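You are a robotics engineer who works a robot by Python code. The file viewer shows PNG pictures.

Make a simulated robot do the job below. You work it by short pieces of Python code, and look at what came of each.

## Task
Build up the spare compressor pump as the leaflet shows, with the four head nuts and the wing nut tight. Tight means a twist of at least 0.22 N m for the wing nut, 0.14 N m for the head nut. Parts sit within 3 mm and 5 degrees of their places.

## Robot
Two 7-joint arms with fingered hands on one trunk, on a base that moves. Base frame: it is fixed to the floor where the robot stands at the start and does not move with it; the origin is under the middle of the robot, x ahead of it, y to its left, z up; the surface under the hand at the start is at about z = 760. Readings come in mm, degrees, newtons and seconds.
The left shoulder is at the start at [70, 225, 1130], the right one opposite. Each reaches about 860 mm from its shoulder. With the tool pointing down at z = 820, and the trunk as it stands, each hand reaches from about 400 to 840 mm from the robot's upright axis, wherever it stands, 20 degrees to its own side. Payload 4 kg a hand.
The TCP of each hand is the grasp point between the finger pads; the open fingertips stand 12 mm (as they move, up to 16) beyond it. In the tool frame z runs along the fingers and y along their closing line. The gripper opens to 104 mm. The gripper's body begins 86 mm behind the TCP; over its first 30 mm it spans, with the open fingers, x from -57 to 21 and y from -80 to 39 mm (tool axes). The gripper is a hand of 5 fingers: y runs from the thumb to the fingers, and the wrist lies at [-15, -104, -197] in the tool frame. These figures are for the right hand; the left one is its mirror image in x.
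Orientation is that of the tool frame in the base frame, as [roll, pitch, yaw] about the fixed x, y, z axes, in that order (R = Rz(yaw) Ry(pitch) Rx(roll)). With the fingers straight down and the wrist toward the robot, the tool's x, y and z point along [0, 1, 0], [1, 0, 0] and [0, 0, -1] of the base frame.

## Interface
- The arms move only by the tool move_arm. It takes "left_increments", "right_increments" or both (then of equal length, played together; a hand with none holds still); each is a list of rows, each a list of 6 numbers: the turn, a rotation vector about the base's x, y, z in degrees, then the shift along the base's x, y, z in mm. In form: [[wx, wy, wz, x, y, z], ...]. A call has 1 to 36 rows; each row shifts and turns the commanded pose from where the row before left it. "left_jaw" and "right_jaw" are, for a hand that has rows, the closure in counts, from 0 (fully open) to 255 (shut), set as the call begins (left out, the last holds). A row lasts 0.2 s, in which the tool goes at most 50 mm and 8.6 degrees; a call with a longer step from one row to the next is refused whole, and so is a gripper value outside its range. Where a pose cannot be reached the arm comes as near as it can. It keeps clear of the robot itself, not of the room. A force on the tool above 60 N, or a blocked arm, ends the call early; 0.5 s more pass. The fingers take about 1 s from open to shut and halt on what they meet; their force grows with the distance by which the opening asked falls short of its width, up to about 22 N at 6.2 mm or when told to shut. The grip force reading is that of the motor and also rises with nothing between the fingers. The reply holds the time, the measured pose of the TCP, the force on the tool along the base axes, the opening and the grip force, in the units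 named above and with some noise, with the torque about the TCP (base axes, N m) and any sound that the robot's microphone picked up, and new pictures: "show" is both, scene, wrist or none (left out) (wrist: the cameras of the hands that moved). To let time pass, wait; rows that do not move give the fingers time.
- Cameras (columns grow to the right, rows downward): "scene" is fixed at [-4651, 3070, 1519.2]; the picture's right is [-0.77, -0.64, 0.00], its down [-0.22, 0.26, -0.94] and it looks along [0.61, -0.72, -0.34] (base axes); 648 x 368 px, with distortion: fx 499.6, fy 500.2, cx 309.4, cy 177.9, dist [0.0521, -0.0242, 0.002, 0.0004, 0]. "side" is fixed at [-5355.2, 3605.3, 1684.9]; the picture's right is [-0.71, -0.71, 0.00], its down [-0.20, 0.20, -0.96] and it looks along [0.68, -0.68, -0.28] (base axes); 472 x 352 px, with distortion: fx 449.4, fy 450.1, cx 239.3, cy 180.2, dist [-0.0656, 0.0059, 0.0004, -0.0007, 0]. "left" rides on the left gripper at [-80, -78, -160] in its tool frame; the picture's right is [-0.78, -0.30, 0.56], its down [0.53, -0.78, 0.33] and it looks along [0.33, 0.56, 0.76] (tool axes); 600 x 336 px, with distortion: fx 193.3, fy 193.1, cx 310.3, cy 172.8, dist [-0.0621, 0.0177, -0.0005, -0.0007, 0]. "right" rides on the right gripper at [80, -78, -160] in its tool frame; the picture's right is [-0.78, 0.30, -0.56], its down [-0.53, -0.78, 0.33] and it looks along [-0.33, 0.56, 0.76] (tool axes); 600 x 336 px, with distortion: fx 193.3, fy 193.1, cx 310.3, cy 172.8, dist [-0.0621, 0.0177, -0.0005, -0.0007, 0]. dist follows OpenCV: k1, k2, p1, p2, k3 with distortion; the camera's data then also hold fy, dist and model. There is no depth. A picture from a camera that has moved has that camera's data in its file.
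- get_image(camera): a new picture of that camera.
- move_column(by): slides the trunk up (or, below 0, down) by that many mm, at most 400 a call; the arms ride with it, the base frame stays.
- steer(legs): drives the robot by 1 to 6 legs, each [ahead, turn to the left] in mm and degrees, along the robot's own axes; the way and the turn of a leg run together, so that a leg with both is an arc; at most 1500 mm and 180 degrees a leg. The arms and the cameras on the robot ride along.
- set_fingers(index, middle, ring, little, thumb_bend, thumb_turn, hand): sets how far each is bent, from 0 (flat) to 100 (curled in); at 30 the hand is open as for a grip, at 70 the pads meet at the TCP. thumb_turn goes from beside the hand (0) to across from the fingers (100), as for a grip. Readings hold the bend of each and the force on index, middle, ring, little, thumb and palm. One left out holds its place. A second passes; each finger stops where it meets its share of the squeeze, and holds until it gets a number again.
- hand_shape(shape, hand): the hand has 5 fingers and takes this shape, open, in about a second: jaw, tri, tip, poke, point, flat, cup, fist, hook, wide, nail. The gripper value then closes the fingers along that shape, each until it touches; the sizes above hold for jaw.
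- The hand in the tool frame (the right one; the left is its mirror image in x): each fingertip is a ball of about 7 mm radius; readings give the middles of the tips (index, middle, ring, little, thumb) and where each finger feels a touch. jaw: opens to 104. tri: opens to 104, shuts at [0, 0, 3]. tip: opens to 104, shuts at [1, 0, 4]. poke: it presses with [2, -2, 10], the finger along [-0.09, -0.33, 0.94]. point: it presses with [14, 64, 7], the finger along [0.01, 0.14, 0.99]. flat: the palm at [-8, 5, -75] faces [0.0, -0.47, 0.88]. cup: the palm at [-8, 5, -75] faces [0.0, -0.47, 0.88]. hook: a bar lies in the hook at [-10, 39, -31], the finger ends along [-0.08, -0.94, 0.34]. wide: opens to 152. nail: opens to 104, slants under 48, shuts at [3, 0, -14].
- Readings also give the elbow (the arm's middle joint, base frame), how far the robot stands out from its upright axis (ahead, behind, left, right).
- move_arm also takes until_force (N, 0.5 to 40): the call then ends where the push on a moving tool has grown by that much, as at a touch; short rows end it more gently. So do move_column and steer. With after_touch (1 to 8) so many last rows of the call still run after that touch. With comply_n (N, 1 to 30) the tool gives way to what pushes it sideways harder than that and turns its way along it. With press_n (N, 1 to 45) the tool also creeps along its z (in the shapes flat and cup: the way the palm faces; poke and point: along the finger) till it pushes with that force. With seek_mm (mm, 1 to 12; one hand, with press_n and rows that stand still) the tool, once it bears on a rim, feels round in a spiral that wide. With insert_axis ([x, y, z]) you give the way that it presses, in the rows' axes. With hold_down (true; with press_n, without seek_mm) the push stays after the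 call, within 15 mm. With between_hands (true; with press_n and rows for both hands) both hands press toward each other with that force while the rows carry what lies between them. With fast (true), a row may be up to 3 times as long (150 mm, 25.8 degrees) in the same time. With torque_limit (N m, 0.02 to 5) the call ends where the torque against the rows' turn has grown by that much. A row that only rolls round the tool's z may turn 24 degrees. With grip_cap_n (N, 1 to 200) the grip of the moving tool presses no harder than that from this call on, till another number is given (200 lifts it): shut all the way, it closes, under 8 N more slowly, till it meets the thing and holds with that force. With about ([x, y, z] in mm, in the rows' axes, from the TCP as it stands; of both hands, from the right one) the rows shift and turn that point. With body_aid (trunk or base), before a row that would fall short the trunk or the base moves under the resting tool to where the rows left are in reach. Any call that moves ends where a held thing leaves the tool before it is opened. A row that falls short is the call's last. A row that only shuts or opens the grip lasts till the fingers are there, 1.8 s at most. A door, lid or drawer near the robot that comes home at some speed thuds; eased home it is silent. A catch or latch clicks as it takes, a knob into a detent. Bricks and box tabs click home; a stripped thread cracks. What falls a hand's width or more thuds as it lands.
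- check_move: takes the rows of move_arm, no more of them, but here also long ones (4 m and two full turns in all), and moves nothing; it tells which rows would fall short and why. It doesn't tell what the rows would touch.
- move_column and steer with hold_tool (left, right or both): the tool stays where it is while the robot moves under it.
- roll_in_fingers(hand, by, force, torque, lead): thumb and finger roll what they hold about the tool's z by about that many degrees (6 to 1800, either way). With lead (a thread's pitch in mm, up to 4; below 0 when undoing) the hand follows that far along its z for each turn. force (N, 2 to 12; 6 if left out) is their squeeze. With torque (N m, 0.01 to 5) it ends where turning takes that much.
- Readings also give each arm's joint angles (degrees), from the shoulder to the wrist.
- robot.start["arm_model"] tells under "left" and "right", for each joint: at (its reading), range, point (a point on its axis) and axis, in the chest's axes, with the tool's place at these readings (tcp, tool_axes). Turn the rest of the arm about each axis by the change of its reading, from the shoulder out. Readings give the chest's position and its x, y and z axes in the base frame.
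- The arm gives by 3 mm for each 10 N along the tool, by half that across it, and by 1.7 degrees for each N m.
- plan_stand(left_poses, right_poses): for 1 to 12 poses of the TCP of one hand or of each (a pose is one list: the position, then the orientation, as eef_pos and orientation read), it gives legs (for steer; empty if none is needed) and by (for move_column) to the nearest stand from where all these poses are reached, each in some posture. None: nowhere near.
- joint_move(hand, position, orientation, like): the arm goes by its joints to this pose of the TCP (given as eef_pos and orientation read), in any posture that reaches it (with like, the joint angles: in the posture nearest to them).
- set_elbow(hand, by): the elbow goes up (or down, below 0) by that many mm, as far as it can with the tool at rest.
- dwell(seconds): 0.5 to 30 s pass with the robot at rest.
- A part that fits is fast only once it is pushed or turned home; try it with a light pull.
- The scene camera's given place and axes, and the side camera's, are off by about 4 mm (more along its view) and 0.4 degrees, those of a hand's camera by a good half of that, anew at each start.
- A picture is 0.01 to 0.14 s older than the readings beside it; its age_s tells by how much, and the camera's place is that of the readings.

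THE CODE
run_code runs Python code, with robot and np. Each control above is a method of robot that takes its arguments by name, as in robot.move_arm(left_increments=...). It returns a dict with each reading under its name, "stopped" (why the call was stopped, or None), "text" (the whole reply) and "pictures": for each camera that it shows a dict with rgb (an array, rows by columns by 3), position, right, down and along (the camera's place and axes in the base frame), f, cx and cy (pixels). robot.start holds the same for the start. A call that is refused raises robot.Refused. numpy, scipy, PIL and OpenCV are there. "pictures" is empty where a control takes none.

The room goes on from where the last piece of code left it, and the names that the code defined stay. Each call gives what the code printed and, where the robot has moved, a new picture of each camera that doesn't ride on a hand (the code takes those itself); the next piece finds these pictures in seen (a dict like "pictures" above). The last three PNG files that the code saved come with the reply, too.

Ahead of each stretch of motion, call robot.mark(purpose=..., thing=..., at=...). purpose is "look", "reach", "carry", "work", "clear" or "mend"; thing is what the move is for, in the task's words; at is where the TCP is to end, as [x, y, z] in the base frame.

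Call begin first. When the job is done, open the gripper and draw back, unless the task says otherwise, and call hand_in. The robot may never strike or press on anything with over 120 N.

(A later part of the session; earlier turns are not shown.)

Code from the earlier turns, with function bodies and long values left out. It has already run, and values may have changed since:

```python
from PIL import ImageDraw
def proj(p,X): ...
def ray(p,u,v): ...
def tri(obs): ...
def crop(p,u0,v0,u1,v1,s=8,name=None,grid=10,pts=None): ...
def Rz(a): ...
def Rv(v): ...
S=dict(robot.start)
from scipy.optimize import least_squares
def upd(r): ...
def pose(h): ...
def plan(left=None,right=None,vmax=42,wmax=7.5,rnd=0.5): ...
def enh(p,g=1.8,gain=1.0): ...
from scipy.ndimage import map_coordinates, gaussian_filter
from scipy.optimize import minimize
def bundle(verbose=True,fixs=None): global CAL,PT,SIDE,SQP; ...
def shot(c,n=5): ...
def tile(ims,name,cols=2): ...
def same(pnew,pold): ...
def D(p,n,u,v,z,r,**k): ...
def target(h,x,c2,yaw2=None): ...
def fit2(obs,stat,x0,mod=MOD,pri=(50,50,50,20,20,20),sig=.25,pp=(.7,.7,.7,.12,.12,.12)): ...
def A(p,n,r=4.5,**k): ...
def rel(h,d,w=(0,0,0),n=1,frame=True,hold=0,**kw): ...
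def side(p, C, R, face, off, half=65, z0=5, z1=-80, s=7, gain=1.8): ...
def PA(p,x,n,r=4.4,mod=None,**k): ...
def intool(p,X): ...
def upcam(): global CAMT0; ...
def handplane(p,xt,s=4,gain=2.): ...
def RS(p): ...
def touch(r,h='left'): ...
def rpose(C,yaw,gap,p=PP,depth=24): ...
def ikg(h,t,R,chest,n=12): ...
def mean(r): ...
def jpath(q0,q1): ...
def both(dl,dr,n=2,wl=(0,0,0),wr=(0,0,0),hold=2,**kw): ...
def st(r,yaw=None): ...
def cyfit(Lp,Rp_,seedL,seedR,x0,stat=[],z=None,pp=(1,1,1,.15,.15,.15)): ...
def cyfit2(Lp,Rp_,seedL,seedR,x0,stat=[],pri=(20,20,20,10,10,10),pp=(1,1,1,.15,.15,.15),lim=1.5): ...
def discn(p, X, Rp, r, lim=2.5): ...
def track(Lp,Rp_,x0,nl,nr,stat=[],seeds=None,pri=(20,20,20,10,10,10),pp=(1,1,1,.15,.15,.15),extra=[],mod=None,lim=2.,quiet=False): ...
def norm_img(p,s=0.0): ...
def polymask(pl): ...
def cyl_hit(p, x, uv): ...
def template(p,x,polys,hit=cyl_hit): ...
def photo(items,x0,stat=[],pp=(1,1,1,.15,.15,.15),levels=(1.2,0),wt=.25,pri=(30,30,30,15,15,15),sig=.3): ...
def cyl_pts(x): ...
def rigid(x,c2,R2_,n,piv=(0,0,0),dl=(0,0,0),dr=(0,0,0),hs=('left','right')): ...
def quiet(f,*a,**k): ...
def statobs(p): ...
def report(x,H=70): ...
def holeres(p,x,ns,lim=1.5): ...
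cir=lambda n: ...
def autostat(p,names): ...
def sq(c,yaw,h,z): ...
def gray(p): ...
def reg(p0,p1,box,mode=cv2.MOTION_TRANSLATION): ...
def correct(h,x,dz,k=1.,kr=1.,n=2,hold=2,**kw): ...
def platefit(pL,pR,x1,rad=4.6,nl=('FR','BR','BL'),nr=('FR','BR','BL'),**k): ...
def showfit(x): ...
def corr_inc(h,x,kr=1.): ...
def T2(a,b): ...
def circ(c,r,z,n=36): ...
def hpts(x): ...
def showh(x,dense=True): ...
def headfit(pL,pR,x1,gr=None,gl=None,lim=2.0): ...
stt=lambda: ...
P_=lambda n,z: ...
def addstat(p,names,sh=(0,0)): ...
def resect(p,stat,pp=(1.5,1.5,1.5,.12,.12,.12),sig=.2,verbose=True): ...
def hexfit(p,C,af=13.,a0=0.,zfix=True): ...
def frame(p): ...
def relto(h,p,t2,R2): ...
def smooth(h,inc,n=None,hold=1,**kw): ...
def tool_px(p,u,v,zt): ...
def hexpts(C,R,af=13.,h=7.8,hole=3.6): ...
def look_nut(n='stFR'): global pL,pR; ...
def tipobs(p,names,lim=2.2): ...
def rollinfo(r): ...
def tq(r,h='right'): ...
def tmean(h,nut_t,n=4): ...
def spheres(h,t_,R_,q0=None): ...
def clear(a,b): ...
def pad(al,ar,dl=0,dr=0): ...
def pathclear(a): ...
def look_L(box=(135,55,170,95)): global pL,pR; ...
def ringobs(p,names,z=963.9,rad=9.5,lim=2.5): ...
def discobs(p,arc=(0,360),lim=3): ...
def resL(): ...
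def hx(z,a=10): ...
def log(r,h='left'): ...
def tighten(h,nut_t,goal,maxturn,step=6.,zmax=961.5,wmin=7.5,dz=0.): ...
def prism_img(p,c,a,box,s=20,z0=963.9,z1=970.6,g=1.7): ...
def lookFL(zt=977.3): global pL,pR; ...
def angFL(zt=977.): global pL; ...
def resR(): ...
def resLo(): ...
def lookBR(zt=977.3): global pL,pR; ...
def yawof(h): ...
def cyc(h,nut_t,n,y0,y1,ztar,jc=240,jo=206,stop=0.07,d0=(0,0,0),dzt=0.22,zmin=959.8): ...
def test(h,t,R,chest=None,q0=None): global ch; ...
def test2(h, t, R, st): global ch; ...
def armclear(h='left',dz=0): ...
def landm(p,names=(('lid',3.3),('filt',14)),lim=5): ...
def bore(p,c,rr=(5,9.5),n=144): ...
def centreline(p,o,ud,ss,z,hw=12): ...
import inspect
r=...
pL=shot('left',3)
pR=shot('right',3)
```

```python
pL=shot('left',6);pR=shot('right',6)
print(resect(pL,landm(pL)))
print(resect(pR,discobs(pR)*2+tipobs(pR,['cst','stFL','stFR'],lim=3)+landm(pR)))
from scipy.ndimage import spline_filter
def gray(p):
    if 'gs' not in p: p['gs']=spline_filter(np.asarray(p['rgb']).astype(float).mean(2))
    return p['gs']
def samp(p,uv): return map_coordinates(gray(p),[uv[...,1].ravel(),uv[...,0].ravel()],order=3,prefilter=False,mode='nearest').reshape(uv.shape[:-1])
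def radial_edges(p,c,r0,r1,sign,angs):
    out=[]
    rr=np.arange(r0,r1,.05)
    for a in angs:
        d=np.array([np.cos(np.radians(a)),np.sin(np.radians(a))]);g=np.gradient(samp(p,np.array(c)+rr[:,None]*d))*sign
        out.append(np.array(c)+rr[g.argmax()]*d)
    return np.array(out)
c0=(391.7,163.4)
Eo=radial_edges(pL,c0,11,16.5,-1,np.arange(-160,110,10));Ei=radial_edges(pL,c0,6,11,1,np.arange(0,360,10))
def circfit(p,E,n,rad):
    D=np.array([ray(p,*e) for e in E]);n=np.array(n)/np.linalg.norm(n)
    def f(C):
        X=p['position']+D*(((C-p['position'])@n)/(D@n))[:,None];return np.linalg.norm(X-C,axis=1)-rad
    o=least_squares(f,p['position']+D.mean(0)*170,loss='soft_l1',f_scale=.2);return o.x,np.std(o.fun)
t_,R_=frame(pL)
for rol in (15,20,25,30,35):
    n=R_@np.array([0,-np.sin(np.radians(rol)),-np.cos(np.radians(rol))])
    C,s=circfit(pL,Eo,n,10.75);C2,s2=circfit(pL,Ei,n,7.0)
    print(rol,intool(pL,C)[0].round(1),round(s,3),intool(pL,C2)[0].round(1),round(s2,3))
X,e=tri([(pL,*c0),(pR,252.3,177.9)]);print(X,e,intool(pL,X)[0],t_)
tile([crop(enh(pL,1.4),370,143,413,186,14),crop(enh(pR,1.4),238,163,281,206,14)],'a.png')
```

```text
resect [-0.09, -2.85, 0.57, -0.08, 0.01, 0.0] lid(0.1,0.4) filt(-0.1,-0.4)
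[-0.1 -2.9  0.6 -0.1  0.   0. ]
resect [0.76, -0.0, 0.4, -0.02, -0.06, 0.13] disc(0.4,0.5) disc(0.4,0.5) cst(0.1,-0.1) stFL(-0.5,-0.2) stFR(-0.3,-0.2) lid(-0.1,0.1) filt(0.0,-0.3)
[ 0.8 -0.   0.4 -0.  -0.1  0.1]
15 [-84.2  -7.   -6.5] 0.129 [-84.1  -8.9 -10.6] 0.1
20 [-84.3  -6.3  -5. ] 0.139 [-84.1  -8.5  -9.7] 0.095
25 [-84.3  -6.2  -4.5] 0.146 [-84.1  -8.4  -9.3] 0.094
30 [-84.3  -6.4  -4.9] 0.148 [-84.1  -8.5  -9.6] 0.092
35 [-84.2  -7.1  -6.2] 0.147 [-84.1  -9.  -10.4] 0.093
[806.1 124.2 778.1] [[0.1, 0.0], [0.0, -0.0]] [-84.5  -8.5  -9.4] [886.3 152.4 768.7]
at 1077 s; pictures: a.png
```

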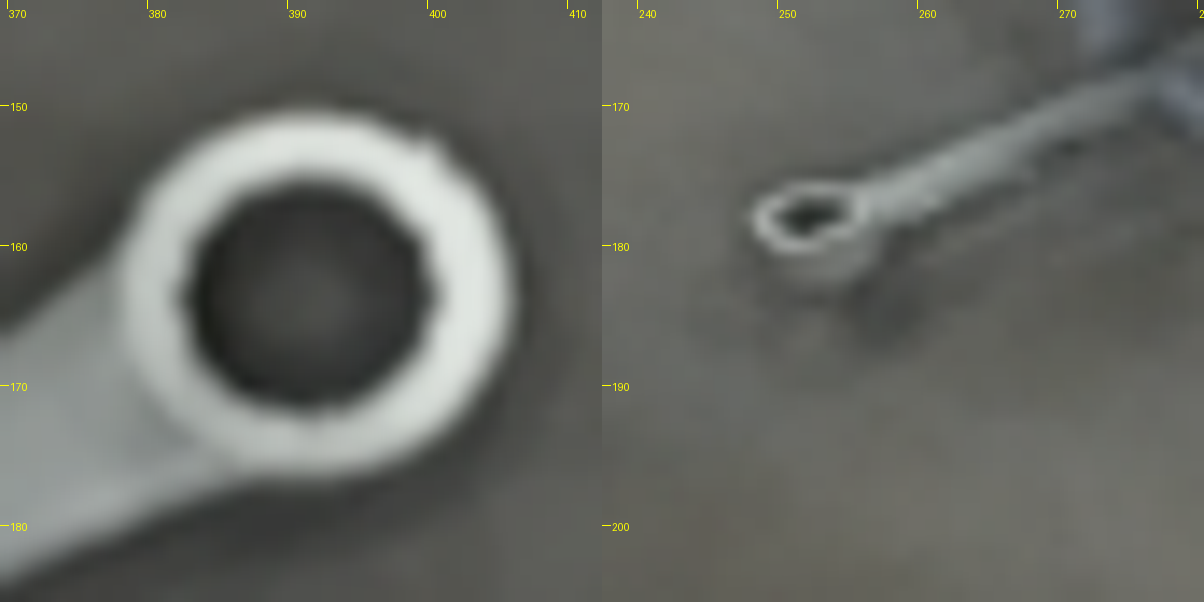

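```python
def spanframe(roll=25.,yaw=3.6,pitch=1.2):
    n=np.array([0,-np.sin(np.radians(roll)),-np.cos(np.radians(roll))]);x=np.array([1.,0,0]);l=np.cross(n,x)  # l = left of handle seen from above
    B=np.stack([x,l,n],1)
    return B@Rz(-yaw)@Rv([0,-pitch,0])
SF=spanframe();RT=np.array([-84.4,-8.5,-9.4]);print(SF.round(3), (RT-4*SF[:,2]+81.5*SF[:,0]).round(1))
def spose(C,phi,SF_=None,RT_=None):
    SF_=SF if SF_ is None else SF_;RT_=RT if RT_ is None else RT_
    R=Rz(phi)@SF_.T;return np.array(C,float)-R@RT_,R
print(S['robot x, y, heading'],S['chest position'],S['trunk travel left (down, up)'],S['left_joint angles'])
for cz in (1043,1130,1200):
  print('chest',cz)
  for nm,phis in (('stBL',range(130,-31,-20)),('stFL',range(220,99,-20)),('stBR',range(50,-91,-20))):
    print(' ',nm,' | '.join('%d %s'%(ph,test2('left',*spose(np.r_[PT[nm][:2],973],ph),(161,0,0,cz))[0]) for ph in phis))
```

```text
[[ 1.   0.1 -0. ]
 [ 0.  -0.9 -0.4]
 [-0.   0.4 -0.9]] [-3.  -2.9 -9.5]
[160.9, -1.6, 0.1] [158.4, -0.6, 1043.1] [-538.0, 402.0] [83.8, 15.5, -93.7, 26.2, 125.5, -62.9, -64.7]
chest 1043
  stBL 130 m21 leaf180 pump38 | 110 m23 leaf149 pump48 | 90 m26 leaf121 pump54 | 70 m28 leaf107 pump52 | 50 m29 leaf114 pump48 | 30 m29 leaf138 pump39 | 10 m27 leaf157 pump29 | -10 m26 leaf179 pump16 | -30 m24 leaf205 pump1
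  stFL 220 m21 leaf316 pump38 | 200 m0 leaf322 pump48 | 180 m0 leaf303 pump54 | 160 m10 leaf279 pump52 | 140 m10 leaf252 pump48 | 120 m14 leaf223 pump39 | 100 m20 leaf191 pump29
  stBR 50 m30 leaf156 pump32 | 30 m29 leaf182 pump44 | 10 m27 leaf199 pump52 | -10 m25 leaf225 pump54 | -30 m23 leaf252 pump50 | -50 m21 leaf270 pump44 | -70 m20 leaf287 pump34 | -90 m20 leaf299 pump22
chest 1130
  stBL 130 m18 leaf180 pump38 | 110 m24 leaf149 pump48 | 90 m31 leaf121 pump54 | 70 m34 leaf107 pump52 | 50 m35 leaf114 pump48 | 30 m34 leaf138 pump39 | 10 m33 leaf157 pump29 | -10 m32 leaf179 pump16 | -30 m30 leaf205 pump1
  stFL 220 m18 leaf318 pump38 | 200 m0 leaf322 pump48 | 180 m0 leaf303 pump54 | 160 m4 leaf279 pump52 | 140 m4 leaf252 pump48 | 120 m8 leaf223 pump39 | 100 m15 leaf191 pump29
  stBR 50 m35 leaf156 pump32 | 30 m35 leaf182 pump44 | 10 m33 leaf199 pump52 | -10 m31 leaf225 pump54 | -30 m29 leaf253 pump50 | -50 m27 leaf271 pump44 | -70 m26 leaf287 pump34 | -90 m26 leaf299 pump22
chest 1200
  stBL 130 m17 leaf180 pump38 | 110 m23 leaf149 pump48 | 90 m31 leaf121 pump54 | 70 m38 leaf107 pump52 | 50 m39 leaf114 pump48 | 30 m38 leaf138 pump39 | 10 m37 leaf157 pump29 | -10 m35 leaf179 pump16 | -30 m34 leaf205 pump1
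  stFL 220 m17 leaf319 pump38 | 200 m-16 leaf322 pump48 | 180 m-16 leaf303 pump54 | 160 m3 leaf279 pump52 | 140 m4 leaf252 pump48 | 120 m8 leaf223 pump39 | 100 m14 leaf191 pump29
  stBR 50 m39 leaf156 pump32 | 30 m38 leaf182 pump44 | 10 m37 leaf199 pump52 | -10 m35 leaf225 pump54 | -30 m33 leaf253 pump50 | -50 m31 leaf276 pump44 | -70 m30 leaf291 pump34 | -90 m29 leaf303 pump22
at 1077 s; pictures: none, as the robot has not moved
```

```python
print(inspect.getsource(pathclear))
t0,R0=pose('left')
w1=(t0+[-4,-4,45],R0)
w2=spose([775,125,900],32)
w3=spose([715,135,1015],60)
w4=spose([640,145,1018],84)
w5=spose([628.6,146.5,1000],86)
WP=[w1,w2,w3,w4,w5]
for w in WP: print(w[0].round(),test2('left',*w,(160,-1,0,1043))[0])
a=plan(left=WP,vmax=30,wmax=6,rnd=.5);print(len(a['left_increments']))
print(pathclear(a))
print(robot.check_move(**a)['text'][:700])
```

```text
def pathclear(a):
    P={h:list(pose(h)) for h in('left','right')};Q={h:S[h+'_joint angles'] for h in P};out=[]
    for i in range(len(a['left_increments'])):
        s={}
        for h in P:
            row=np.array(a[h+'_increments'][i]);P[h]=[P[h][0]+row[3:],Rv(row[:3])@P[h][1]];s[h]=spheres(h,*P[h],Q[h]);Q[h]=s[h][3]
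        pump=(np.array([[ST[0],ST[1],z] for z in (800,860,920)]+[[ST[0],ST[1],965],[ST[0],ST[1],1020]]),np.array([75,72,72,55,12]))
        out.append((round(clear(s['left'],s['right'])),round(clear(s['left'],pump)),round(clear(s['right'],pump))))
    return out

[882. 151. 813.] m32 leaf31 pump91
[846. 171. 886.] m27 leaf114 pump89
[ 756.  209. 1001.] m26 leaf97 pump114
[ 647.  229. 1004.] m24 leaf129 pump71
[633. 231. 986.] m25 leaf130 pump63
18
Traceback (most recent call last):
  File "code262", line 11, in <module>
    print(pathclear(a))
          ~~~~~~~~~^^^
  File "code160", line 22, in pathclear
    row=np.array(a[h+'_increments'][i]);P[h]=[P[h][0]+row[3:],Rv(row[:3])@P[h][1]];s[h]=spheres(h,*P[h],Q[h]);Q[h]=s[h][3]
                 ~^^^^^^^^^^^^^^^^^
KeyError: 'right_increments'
at 1077 s; pictures: none, as the robot has not moved
```

```python
a=plan(left=WP,vmax=28,wmax=5.5,rnd=.5);b=dict(a);b['right_increments']=[[0]*6]*len(a['left_increments'])
pc=pathclear(b);print(pc)
c=robot.check_move(**a)['text'];print(c[:400])
if min(x[1] for x in pc)>15 and min(x[0] for x in pc)>20 and 'short' not in c.split('\n')[0].replace('no row falls short',''):
    robot.mark(purpose="carry",thing="ring spanner to back-left head nut",at=w5[0].round().tolist())
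    r=upd(robot.move_arm(**a));log(r)
    pL=shot('left',5);pR=shot('right',5)
    crop(enh(pL,1.2),270,90,470,250,6,'a.png');crop(enh(pR,1.2),70,0,270,140,6,'b.png')
```

```text
[(247, 67, 183), (241, 74, 183), (231, 83, 183), (218, 88, 183), (206, 88, 183), (195, 88, 183), (186, 87, 183), (181, 93, 183), (185, 116, 183), (195, 121, 183), (206, 116, 183), (219, 114, 183), (230, 111, 183), (240, 104, 183), (249, 93, 183), (258, 83, 183), (267, 75, 183), (275, 68, 183), (276, 62, 183), (276, 59, 183)]
every row is in reach
left fingertips at the last pose, as now bent (base frame): [[647.0, 227.0, 996.0], [655.0, 240.0, 1039.0], [657.0, 257.0, 1046.0], [658.0, 269.0, 1051.0], [626.0, 228.0, 1004.0]]
t1081.6 [633.8, 230.1, 985.0] yaw-0.3 F [0.0, -0.3, -0.3] T [-0.01, 0.04, 0.01] w 4.0 g 10.2 ff 9.2 9.3 tips [-3.9, 8.2, -13.5] [-3.0, -12.8, -13.9] touch [-4.0, 4.8, -12.4] [-3.3, -8.4, -6.6]
at 1082 s; pictures: scene, side, a.png, b.png
```

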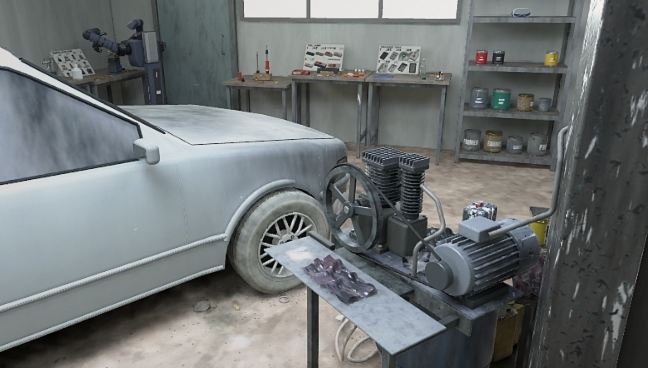

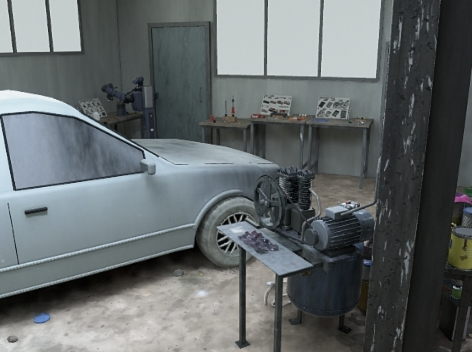

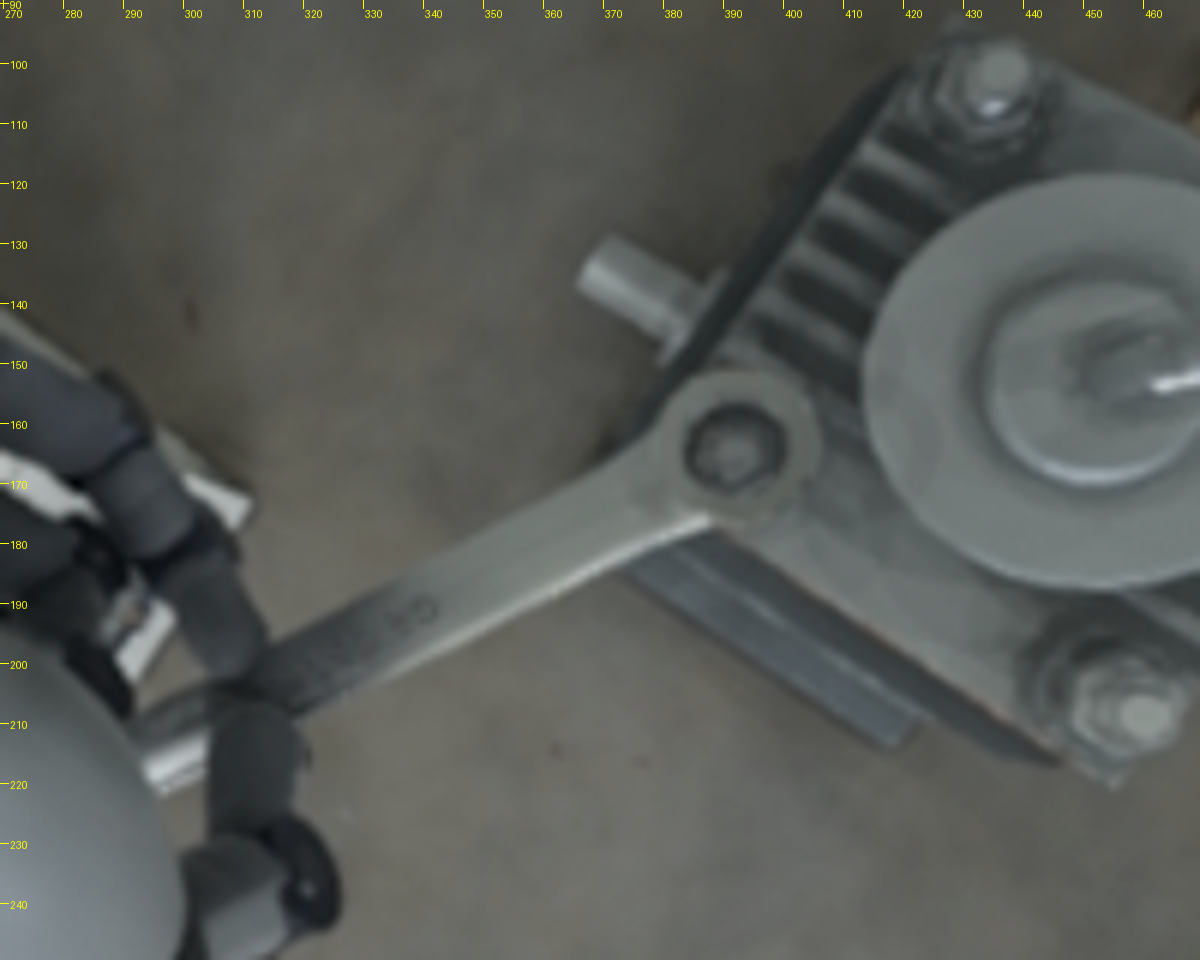

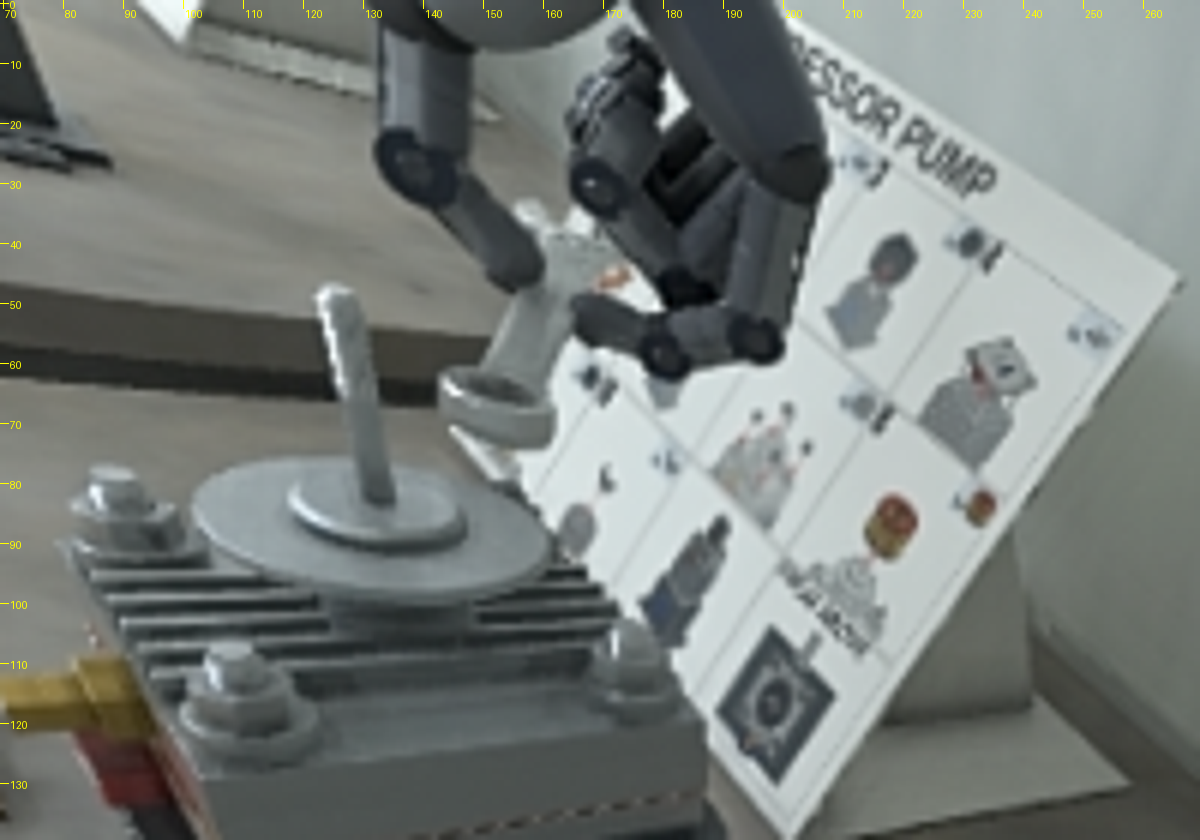

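```python
pL=shot('left',8);pR=shot('right',8)
resect(pL,discobs(pL)*2+tipobs(pL,['cst','stFL','stBR','stFR'],lim=3))
resect(pR,discobs(pR)*2+tipobs(pR,['cst','stFL','stFR'],lim=3)+landm(pR))
def ringlines(C,W,ro=10.75,ri=7.0,th=8.):
    a=np.radians(np.arange(0,361,10));D=np.stack([np.cos(a),np.sin(a),0*a],1)
    L=[C+(D*ro)@W.T,C+(D*ri)@W.T,C+(D*ro+[0,0,-th])@W.T]
    for sgn in (1,-1): L.append(C+np.array([[12,sgn*6.5,-1.7],[80,sgn*6.5,-1.7],[140,sgn*6.5,-1.7]])@W.T)
    return L
def overlay(p,box,s,L,st=True):
    u0,v0,u1,v1=box;q=dict(p);A_=np.asarray(p['rgb']).astype(float);sub=A_[v0:v1,u0:u1];lo,hi=np.percentile(sub,1),np.percentile(sub,99)
    q['rgb']=np.clip((A_-lo)/(hi-lo)*255,0,255).astype(np.uint8);im=crop(q,*box,s);d=ImageDraw.Draw(im,'RGBA')
    for l in L: d.line([((x-u0+.5)*s,(y-v0+.5)*s) for x,y in proj(p,l)],fill=(255,0,255,190),width=1)
    return im
t_,R_=frame(pL);C=t_+R_@RT;W=R_@SF;print(C,W.round(3))
tile([overlay(pL,(372,144,412,184),15,[]),overlay(pR,(135,45,175,85),15,[]),overlay(pL,(372,144,412,184),15,ringlines(C,W)),overlay(pR,(135,45,175,85),15,ringlines(C,W))],'a.png')
```

```text
resect [-0.22, -1.14, -0.52, -0.15, -0.08, -0.06] disc(-0.2,0.0) disc(-0.2,0.0) cst(0.3,-0.3) stFL(0.1,0.0) stBR(-0.0,0.9) stFR(0.0,-0.1)
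resect [0.71, -0.04, 0.46, -0.03, -0.07, 0.13] disc(0.3,0.6) disc(0.3,0.6) cst(0.2,-0.1) stFL(-0.4,-0.2) stFR(-0.5,-0.2) lid(-0.1,0.1) filt(0.0,-0.4)
[630.3 146.4 999.5] [[ 0.1 -1.   0. ]
 [ 1.   0.1  0. ]
 [-0.   0.   1. ]]
at 1082 s; pictures: a.png
```

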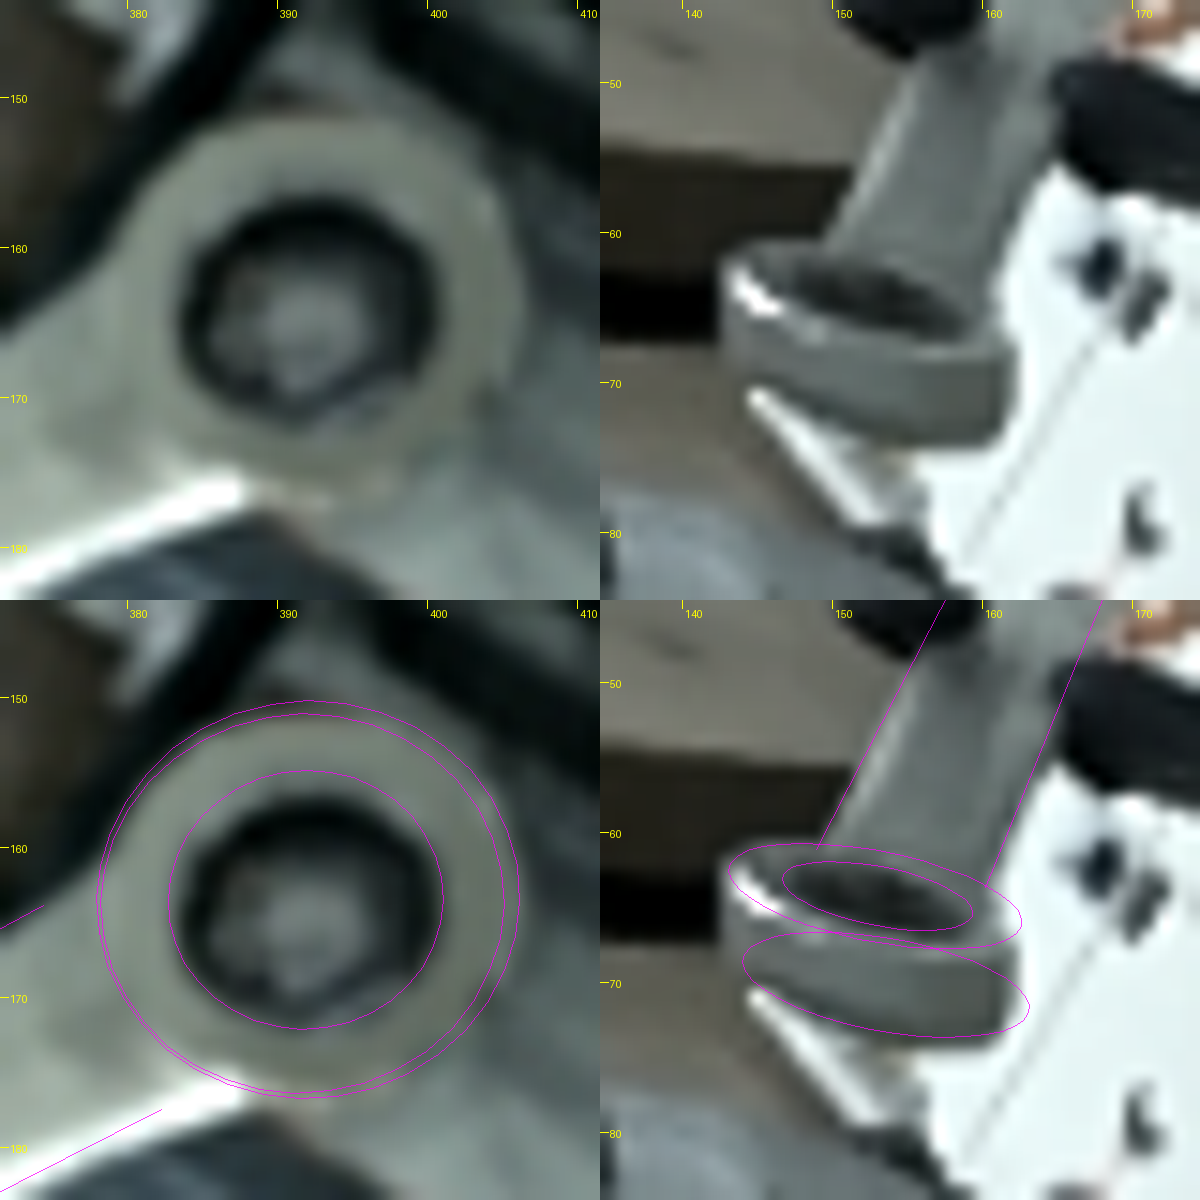

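```python
def csamp(p,uv):
    if 'sp' not in p: p['sp']=[spline_filter(np.asarray(p['rgb'])[...,c].astype(float)) for c in range(3)]
    return np.stack([map_coordinates(s,[uv[...,1].ravel(),uv[...,0].ravel()],order=3,prefilter=False,mode='nearest').reshape(uv.shape[:-1]) for s in p['sp']],-1)
def ringfeat(p,C,W,ro,ri,th,side):
    # returns points and tangents in the spanner frame
    v=W.T@(p['position']-C);az=np.degrees(np.arctan2(v[1],v[0]));P=[];T=[]
    def arc(r,z,a0,a1,n,skip=False):
        for a in np.linspace(a0,a1,n):
            if skip and abs((a+180)%360-180)<48: continue
            c,s=np.cos(np.radians(a)),np.sin(np.radians(a));P.append([r*c,r*s,z]);T.append([-s,c,0])
    if side:
        arc(ro,0,az+95,az+265,18,True);arc(ri,0,az,az+350,24);arc(ro,-th,az-80,az+80,18,True);arc(ro,0,az-70,az+70,10,True)
        for sg in (1,-1):
            a=np.radians(az+sg*88)
            if abs((np.degrees(a)+180)%360-180)>48:
                for z in np.linspace(-1.5,-th+1.5,5): P.append([ro*np.cos(a),ro*np.sin(a),z]);T.append([0,0,1])
    else:
        arc(ro,-1,50,310,30)
    return np.array(P),np.array(T,float)
def edgescore(p,C,W,P,T,h=.6):
    X=C+P@W.T;uv=proj(p,X);t=proj(p,X+.2*T@W.T)-uv;t/=np.linalg.norm(t,axis=1)[:,None];n=np.stack([-t[:,1],t[:,0]],1)
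    g=np.linalg.norm(csamp(p,uv+n*h)-csamp(p,uv-n*h),axis=1);return np.sqrt(g+2).mean()
def ringfit(views,C,W,dims=(10.75,7.,8.),free=False):
    def un(x): return C+x[:3],W@Rv([x[3],x[4],0]),np.array(dims)+(x[5:8] if free else 0)
    def f(x):
        c,w,d=un(x);return -sum(wt*edgescore(p,c,w,*ringfeat(p,c,w,*d,side)) for p,side,wt in views)
    n=8 if free else 5;res=[]
    for r0 in (-6,0,6):
        x0=np.zeros(n);x0[3]=r0
        res.append(minimize(f,x0,method='Nelder-Mead',options=dict(initial_simplex=x0+np.r_[np.zeros((1,n)),np.diag([.5,.5,.5,3,3,.3,.3,.4][:n])],xatol=.02,fatol=1e-4,maxiter=1500)))
    res.sort(key=lambda o:o.fun)
    for o in res: print(round(o.fun,3),o.x.round(2).tolist())
    return un(res[0].x)
C1,W1,d1=ringfit([(pL,False,1),(pR,True,2)],C,W,free=True);print(C1,W1[:,2].tolist(),d1)
tile([overlay(pL,(372,144,412,184),15,ringlines(C1,W1,*d1)),overlay(pR,(135,45,175,85),15,ringlines(C1,W1,*d1)),overlay(pL,(290,140,410,230),5,ringlines(C1,W1,*d1)),overlay(pR,(130,25,190,85),10,ringlines(C1,W1,*d1))],'a.png')
```

```text
-24.375 [-0.61, 0.1, -0.89, 5.15, -0.7, 0.17, 0.42, -0.32]
-23.911 [0.03, -0.1, -0.54, 10.85, 2.1, -0.11, -0.45, 0.45]
-23.368 [-0.96, 0.07, -0.51, -1.81, 1.2, 0.02, 0.5, 0.99]
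[629.7 146.5 998.6] [0.08892300924287934, -0.017399134384498527, 0.9958865239322499] [10.9  7.4  7.7]
at 1082 s; pictures: a.png
```

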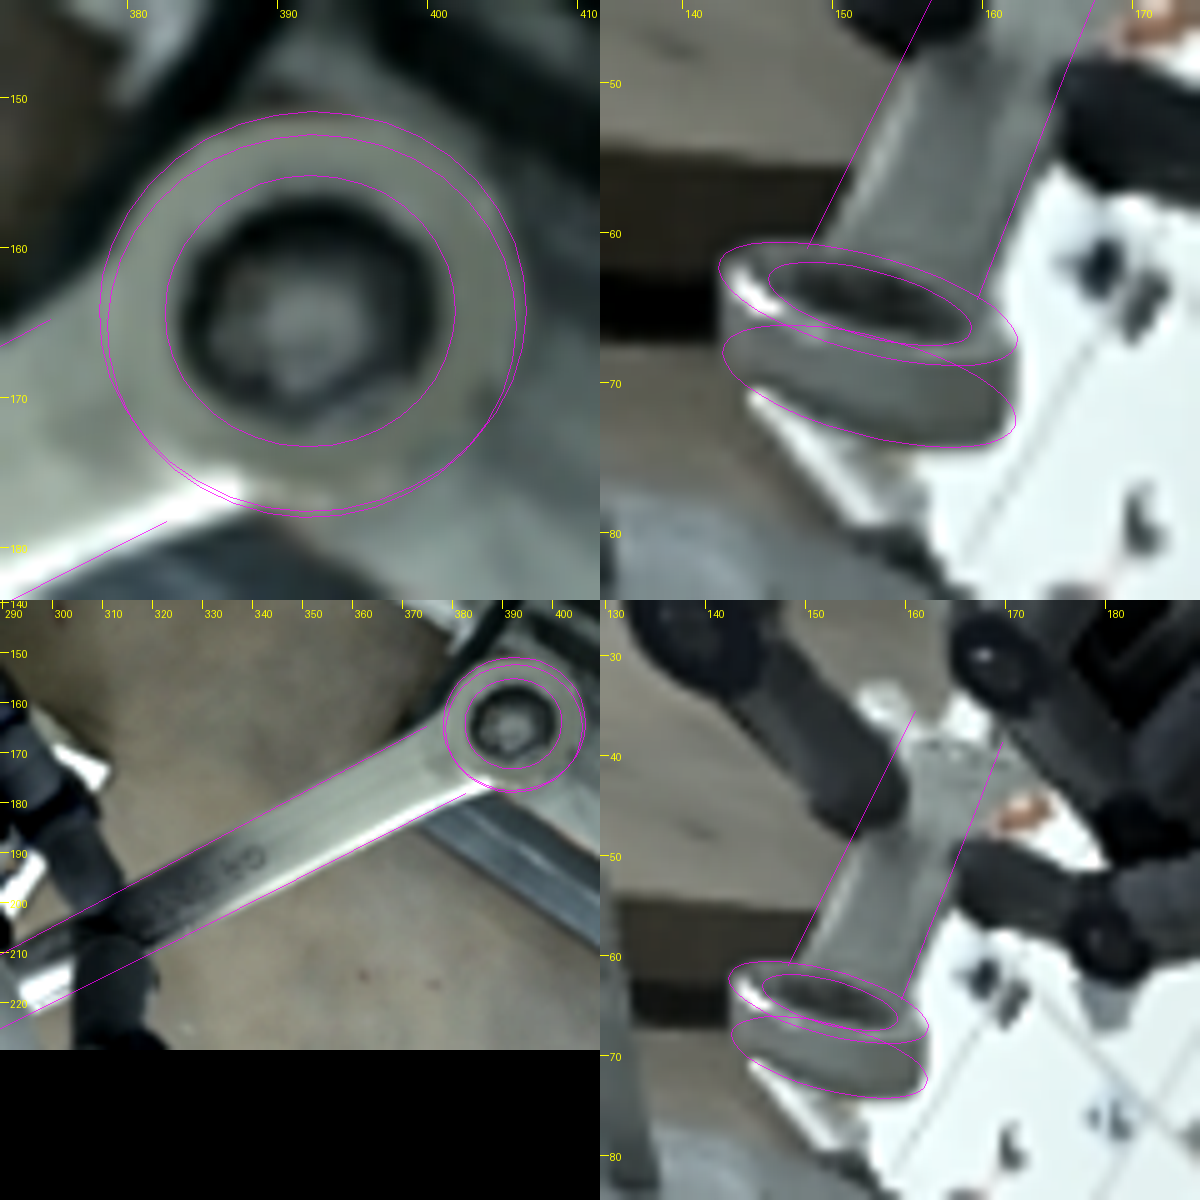

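```python
def hexl(c,a,z,r=7.5): return np.array([np.r_[c[:2],z]+r*np.array([np.cos(np.radians(a+30+60*k)),np.sin(np.radians(a+30+60*k)),0]) for k in range(7)])
def circ(c,r,z): a=np.radians(np.arange(0,361,15));return np.stack([c[0]+r*np.cos(a),c[1]+r*np.sin(a),z+0*a],1)
ims=[]
for nm,a in (('stBL',-4),('stBR',36),('stFL',57)):
    u,v=proj(pL,np.r_[PT[nm][:2],971]);box=(int(u)-15,int(v)-15,int(u)+15,int(v)+15)
    ims+=[overlay(pL,box,14,[]),overlay(pL,box,14,[hexl(PT[nm],a,970.6),circ(PT[nm],3.5,977.3)])]
tile(ims,'a.png')
```

```text
at 1082 s; pictures: a.png
```

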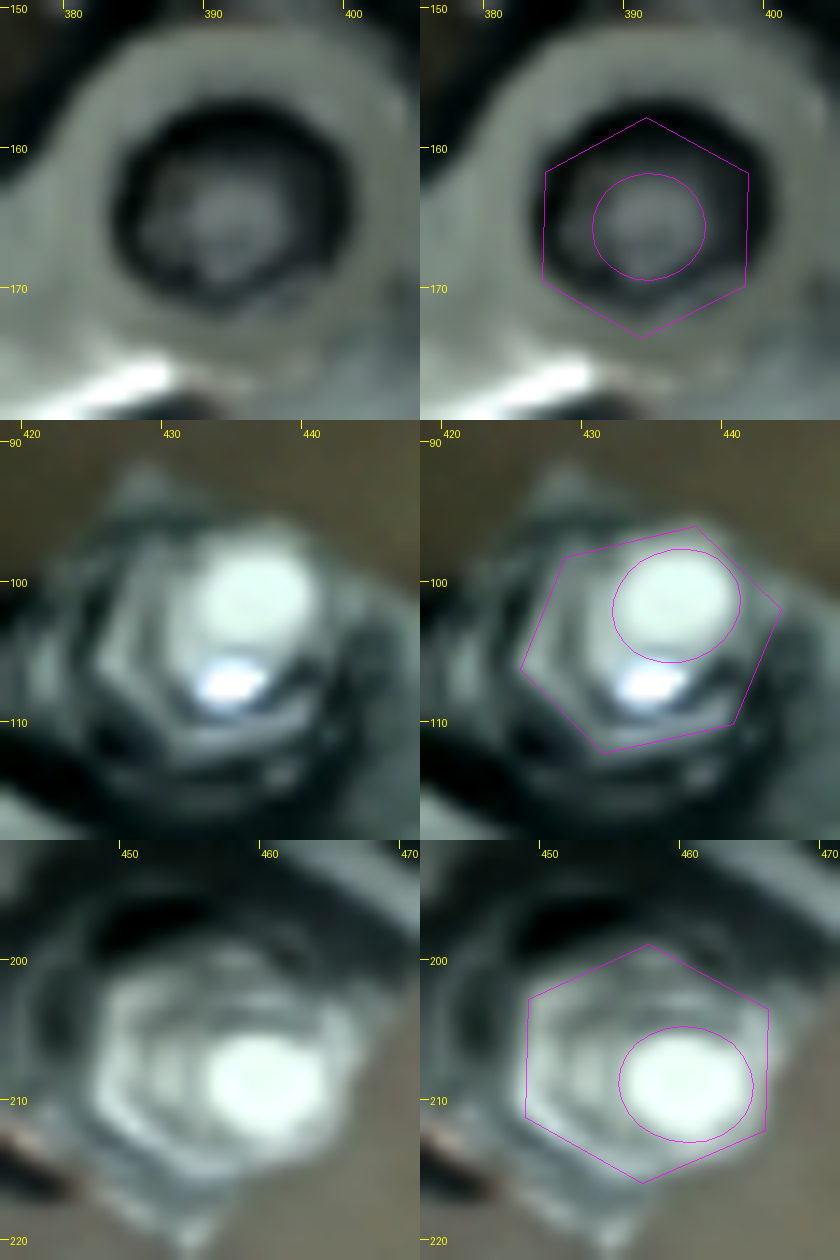

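```python
def setgrip(p,C,W):
    global SF,RT
    t_,R_=frame(p);SF=R_.T@W;RT=R_.T@(C-t_);print('RT',RT.round(1).tolist(),'n',SF[:,2].round(3).tolist(),'u',SF[:,0].round(3).tolist())
setgrip(pL,C1,W1);DIM=(10.85,7.1,7.8)
inc=relto('left',pL,*spose([628.6,146.5,981.5],86));print(inc.round(2))
robot.mark(purpose="work",thing="ring spanner onto back-left head nut",at=(pose('left')[0]+inc[3:]).round().tolist())
lat=inc.copy();lat[5]=inc[5]+17.1
rows=[(lat*.5+[0,0,0,0,0,-2]).tolist(),(lat*.5+[0,0,0,0,0,-4]).tolist(),[0,0,0,0,0,-5],[0,0,0,0,0,-4],[0,0,0,0,0,-2.1]]
r=upd(robot.move_arm(left_increments=rows));log(r)
def look(names=('cst','stFL','stBR','stFR'),side=True,free=False,n=6):
    global pL,pR,C1,W1,d1
    pL=shot('left',n);pR=shot('right',n)
    resect(pL,discobs(pL)*2+tipobs(pL,list(names),lim=3))
    resect(pR,discobs(pR)*2+tipobs(pR,['cst','stFR'],lim=3)+landm(pR),verbose=False)
    t_,R_=frame(pL);C1=t_+R_@RT;W1=R_@SF
    print('pred',C1.round(2).tolist(),'n',W1[:,2].round(3).tolist(),'phi %.1f'%np.degrees(np.arctan2(W1[1,0],W1[0,0])))
def showring(C,W,extra=[]):
    u,v=proj(pL,C);b1=(int(u)-20,int(v)-20,int(u)+20,int(v)+20);u,v=proj(pR,C);b2=(int(u)-20,int(v)-22,int(u)+20,int(v)+18)
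    L=ringlines(C,W,*DIM)+extra
    tile([overlay(pL,b1,15,[]),overlay(pR,b2,15,[]),overlay(pL,b1,15,L),overlay(pR,b2,15,L)],'a.png')
look();showring(C1,W1,[circ(PT['stBL'],3.5,977.3)])
```

```text
RT [-84.3, -8.7, -8.3] n [-0.039, -0.341, -0.939] u [0.997, 0.043, -0.057]
[ -1.   -5.1  -0.1   0.3  -0.2 -18.1]
t1083.0 [632.9, 230.4, 967.2] yaw-0.5 F [-0.5, 0.0, -1.5] T [0.0, -0.02, -0.01] w 4.0 g 10.2 ff 9.1 9.1 tips [-3.9, 8.2, -13.5] [-3.0, -12.8, -13.9] touch [-3.8, 3.9, -11.8] [-3.2, -8.6, -7.4] 
resect [-2.53, -1.23, -1.38, -0.06, -0.14, 0.07] disc(-0.2,0.1) disc(-0.2,0.1) cst(3.0,-0.3) stFL(-0.3,-0.7) stBR(-0.3,1.6) stFR(2.2,0.1)
pred [629.11, 147.2, 984.03] n [0.0, 0.0, 1.0] phi 86.1
at 1083 s; pictures: scene, side, a.png
```

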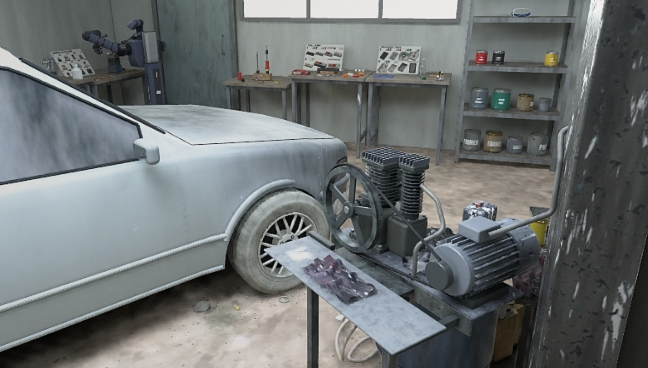

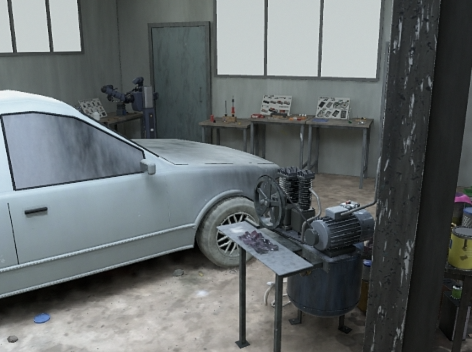

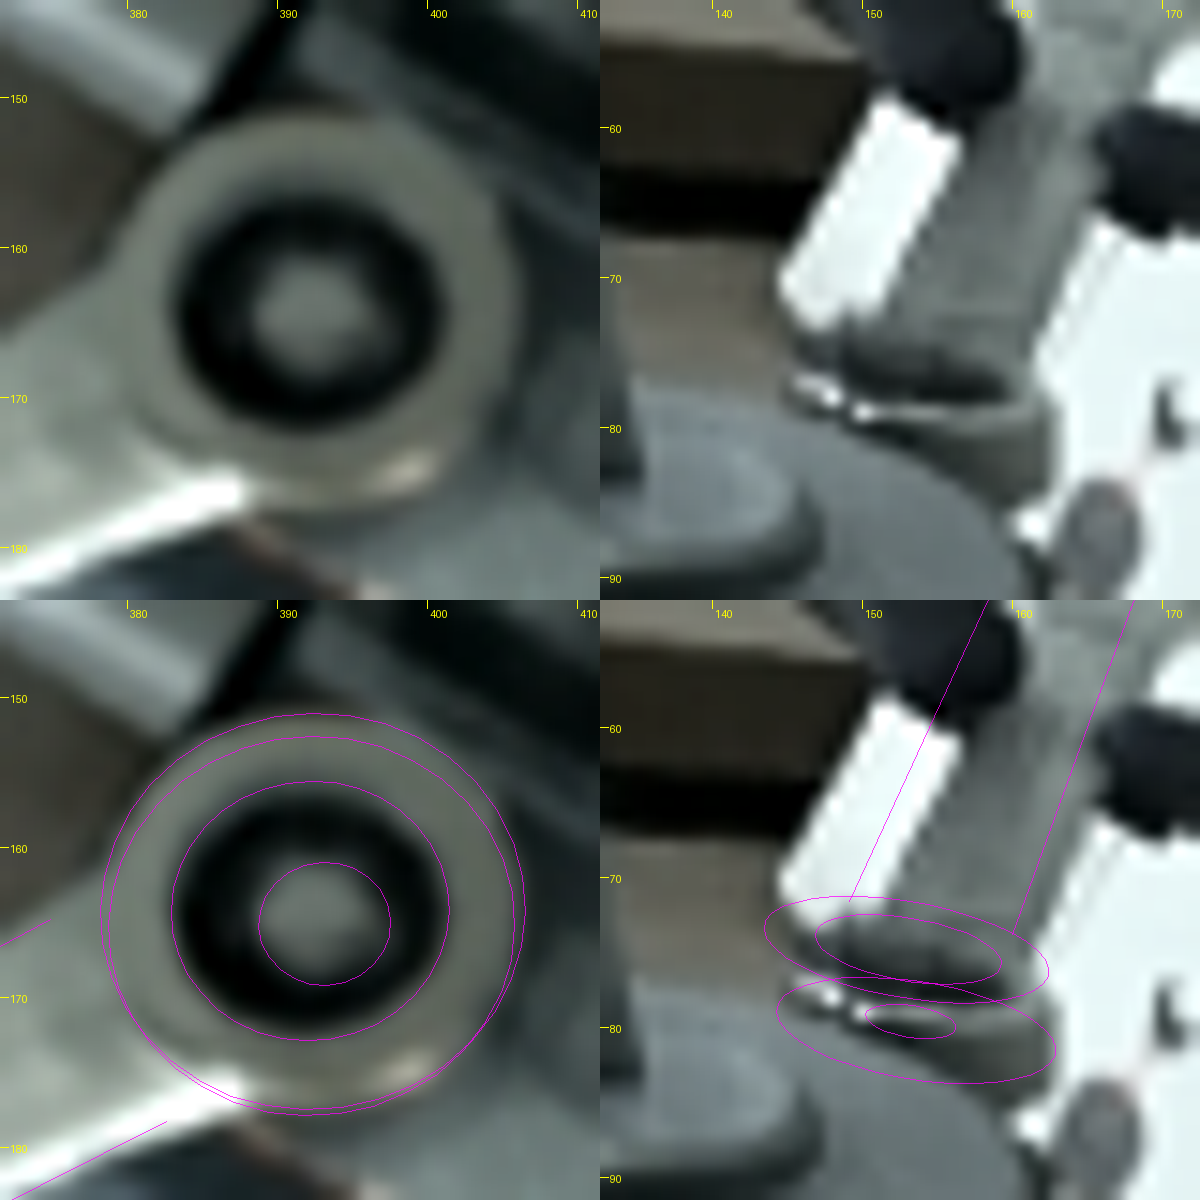

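```python
pL=shot('left',8)
crop(enh(pL,1.2),360,70,540,240,6,'b.png',pts=[PT[k] for k in ('cst','stFL','stBR','stFR','stBL','disc')])
resect(pL,discobs(pL)*2+tipobs(pL,['stFL','stBL'],lim=2))
t_,R_=frame(pL);C1=t_+R_@RT;W1=R_@SF;print(C1.round(2),t_)
showring(C1,W1,[circ(PT['stBL'],3.5,977.3)])
```

```text
resect [-1.27, -0.94, 0.79, -0.11, -0.01, -0.2] disc(-0.2,-0.1) disc(-0.2,-0.1) stFL(1.4,-0.1) stBL(0.0,0.3)
[628.8 146.6 981.5] [634.3 230.4 967.3]
at 1083 s; pictures: b.png, a.png
```

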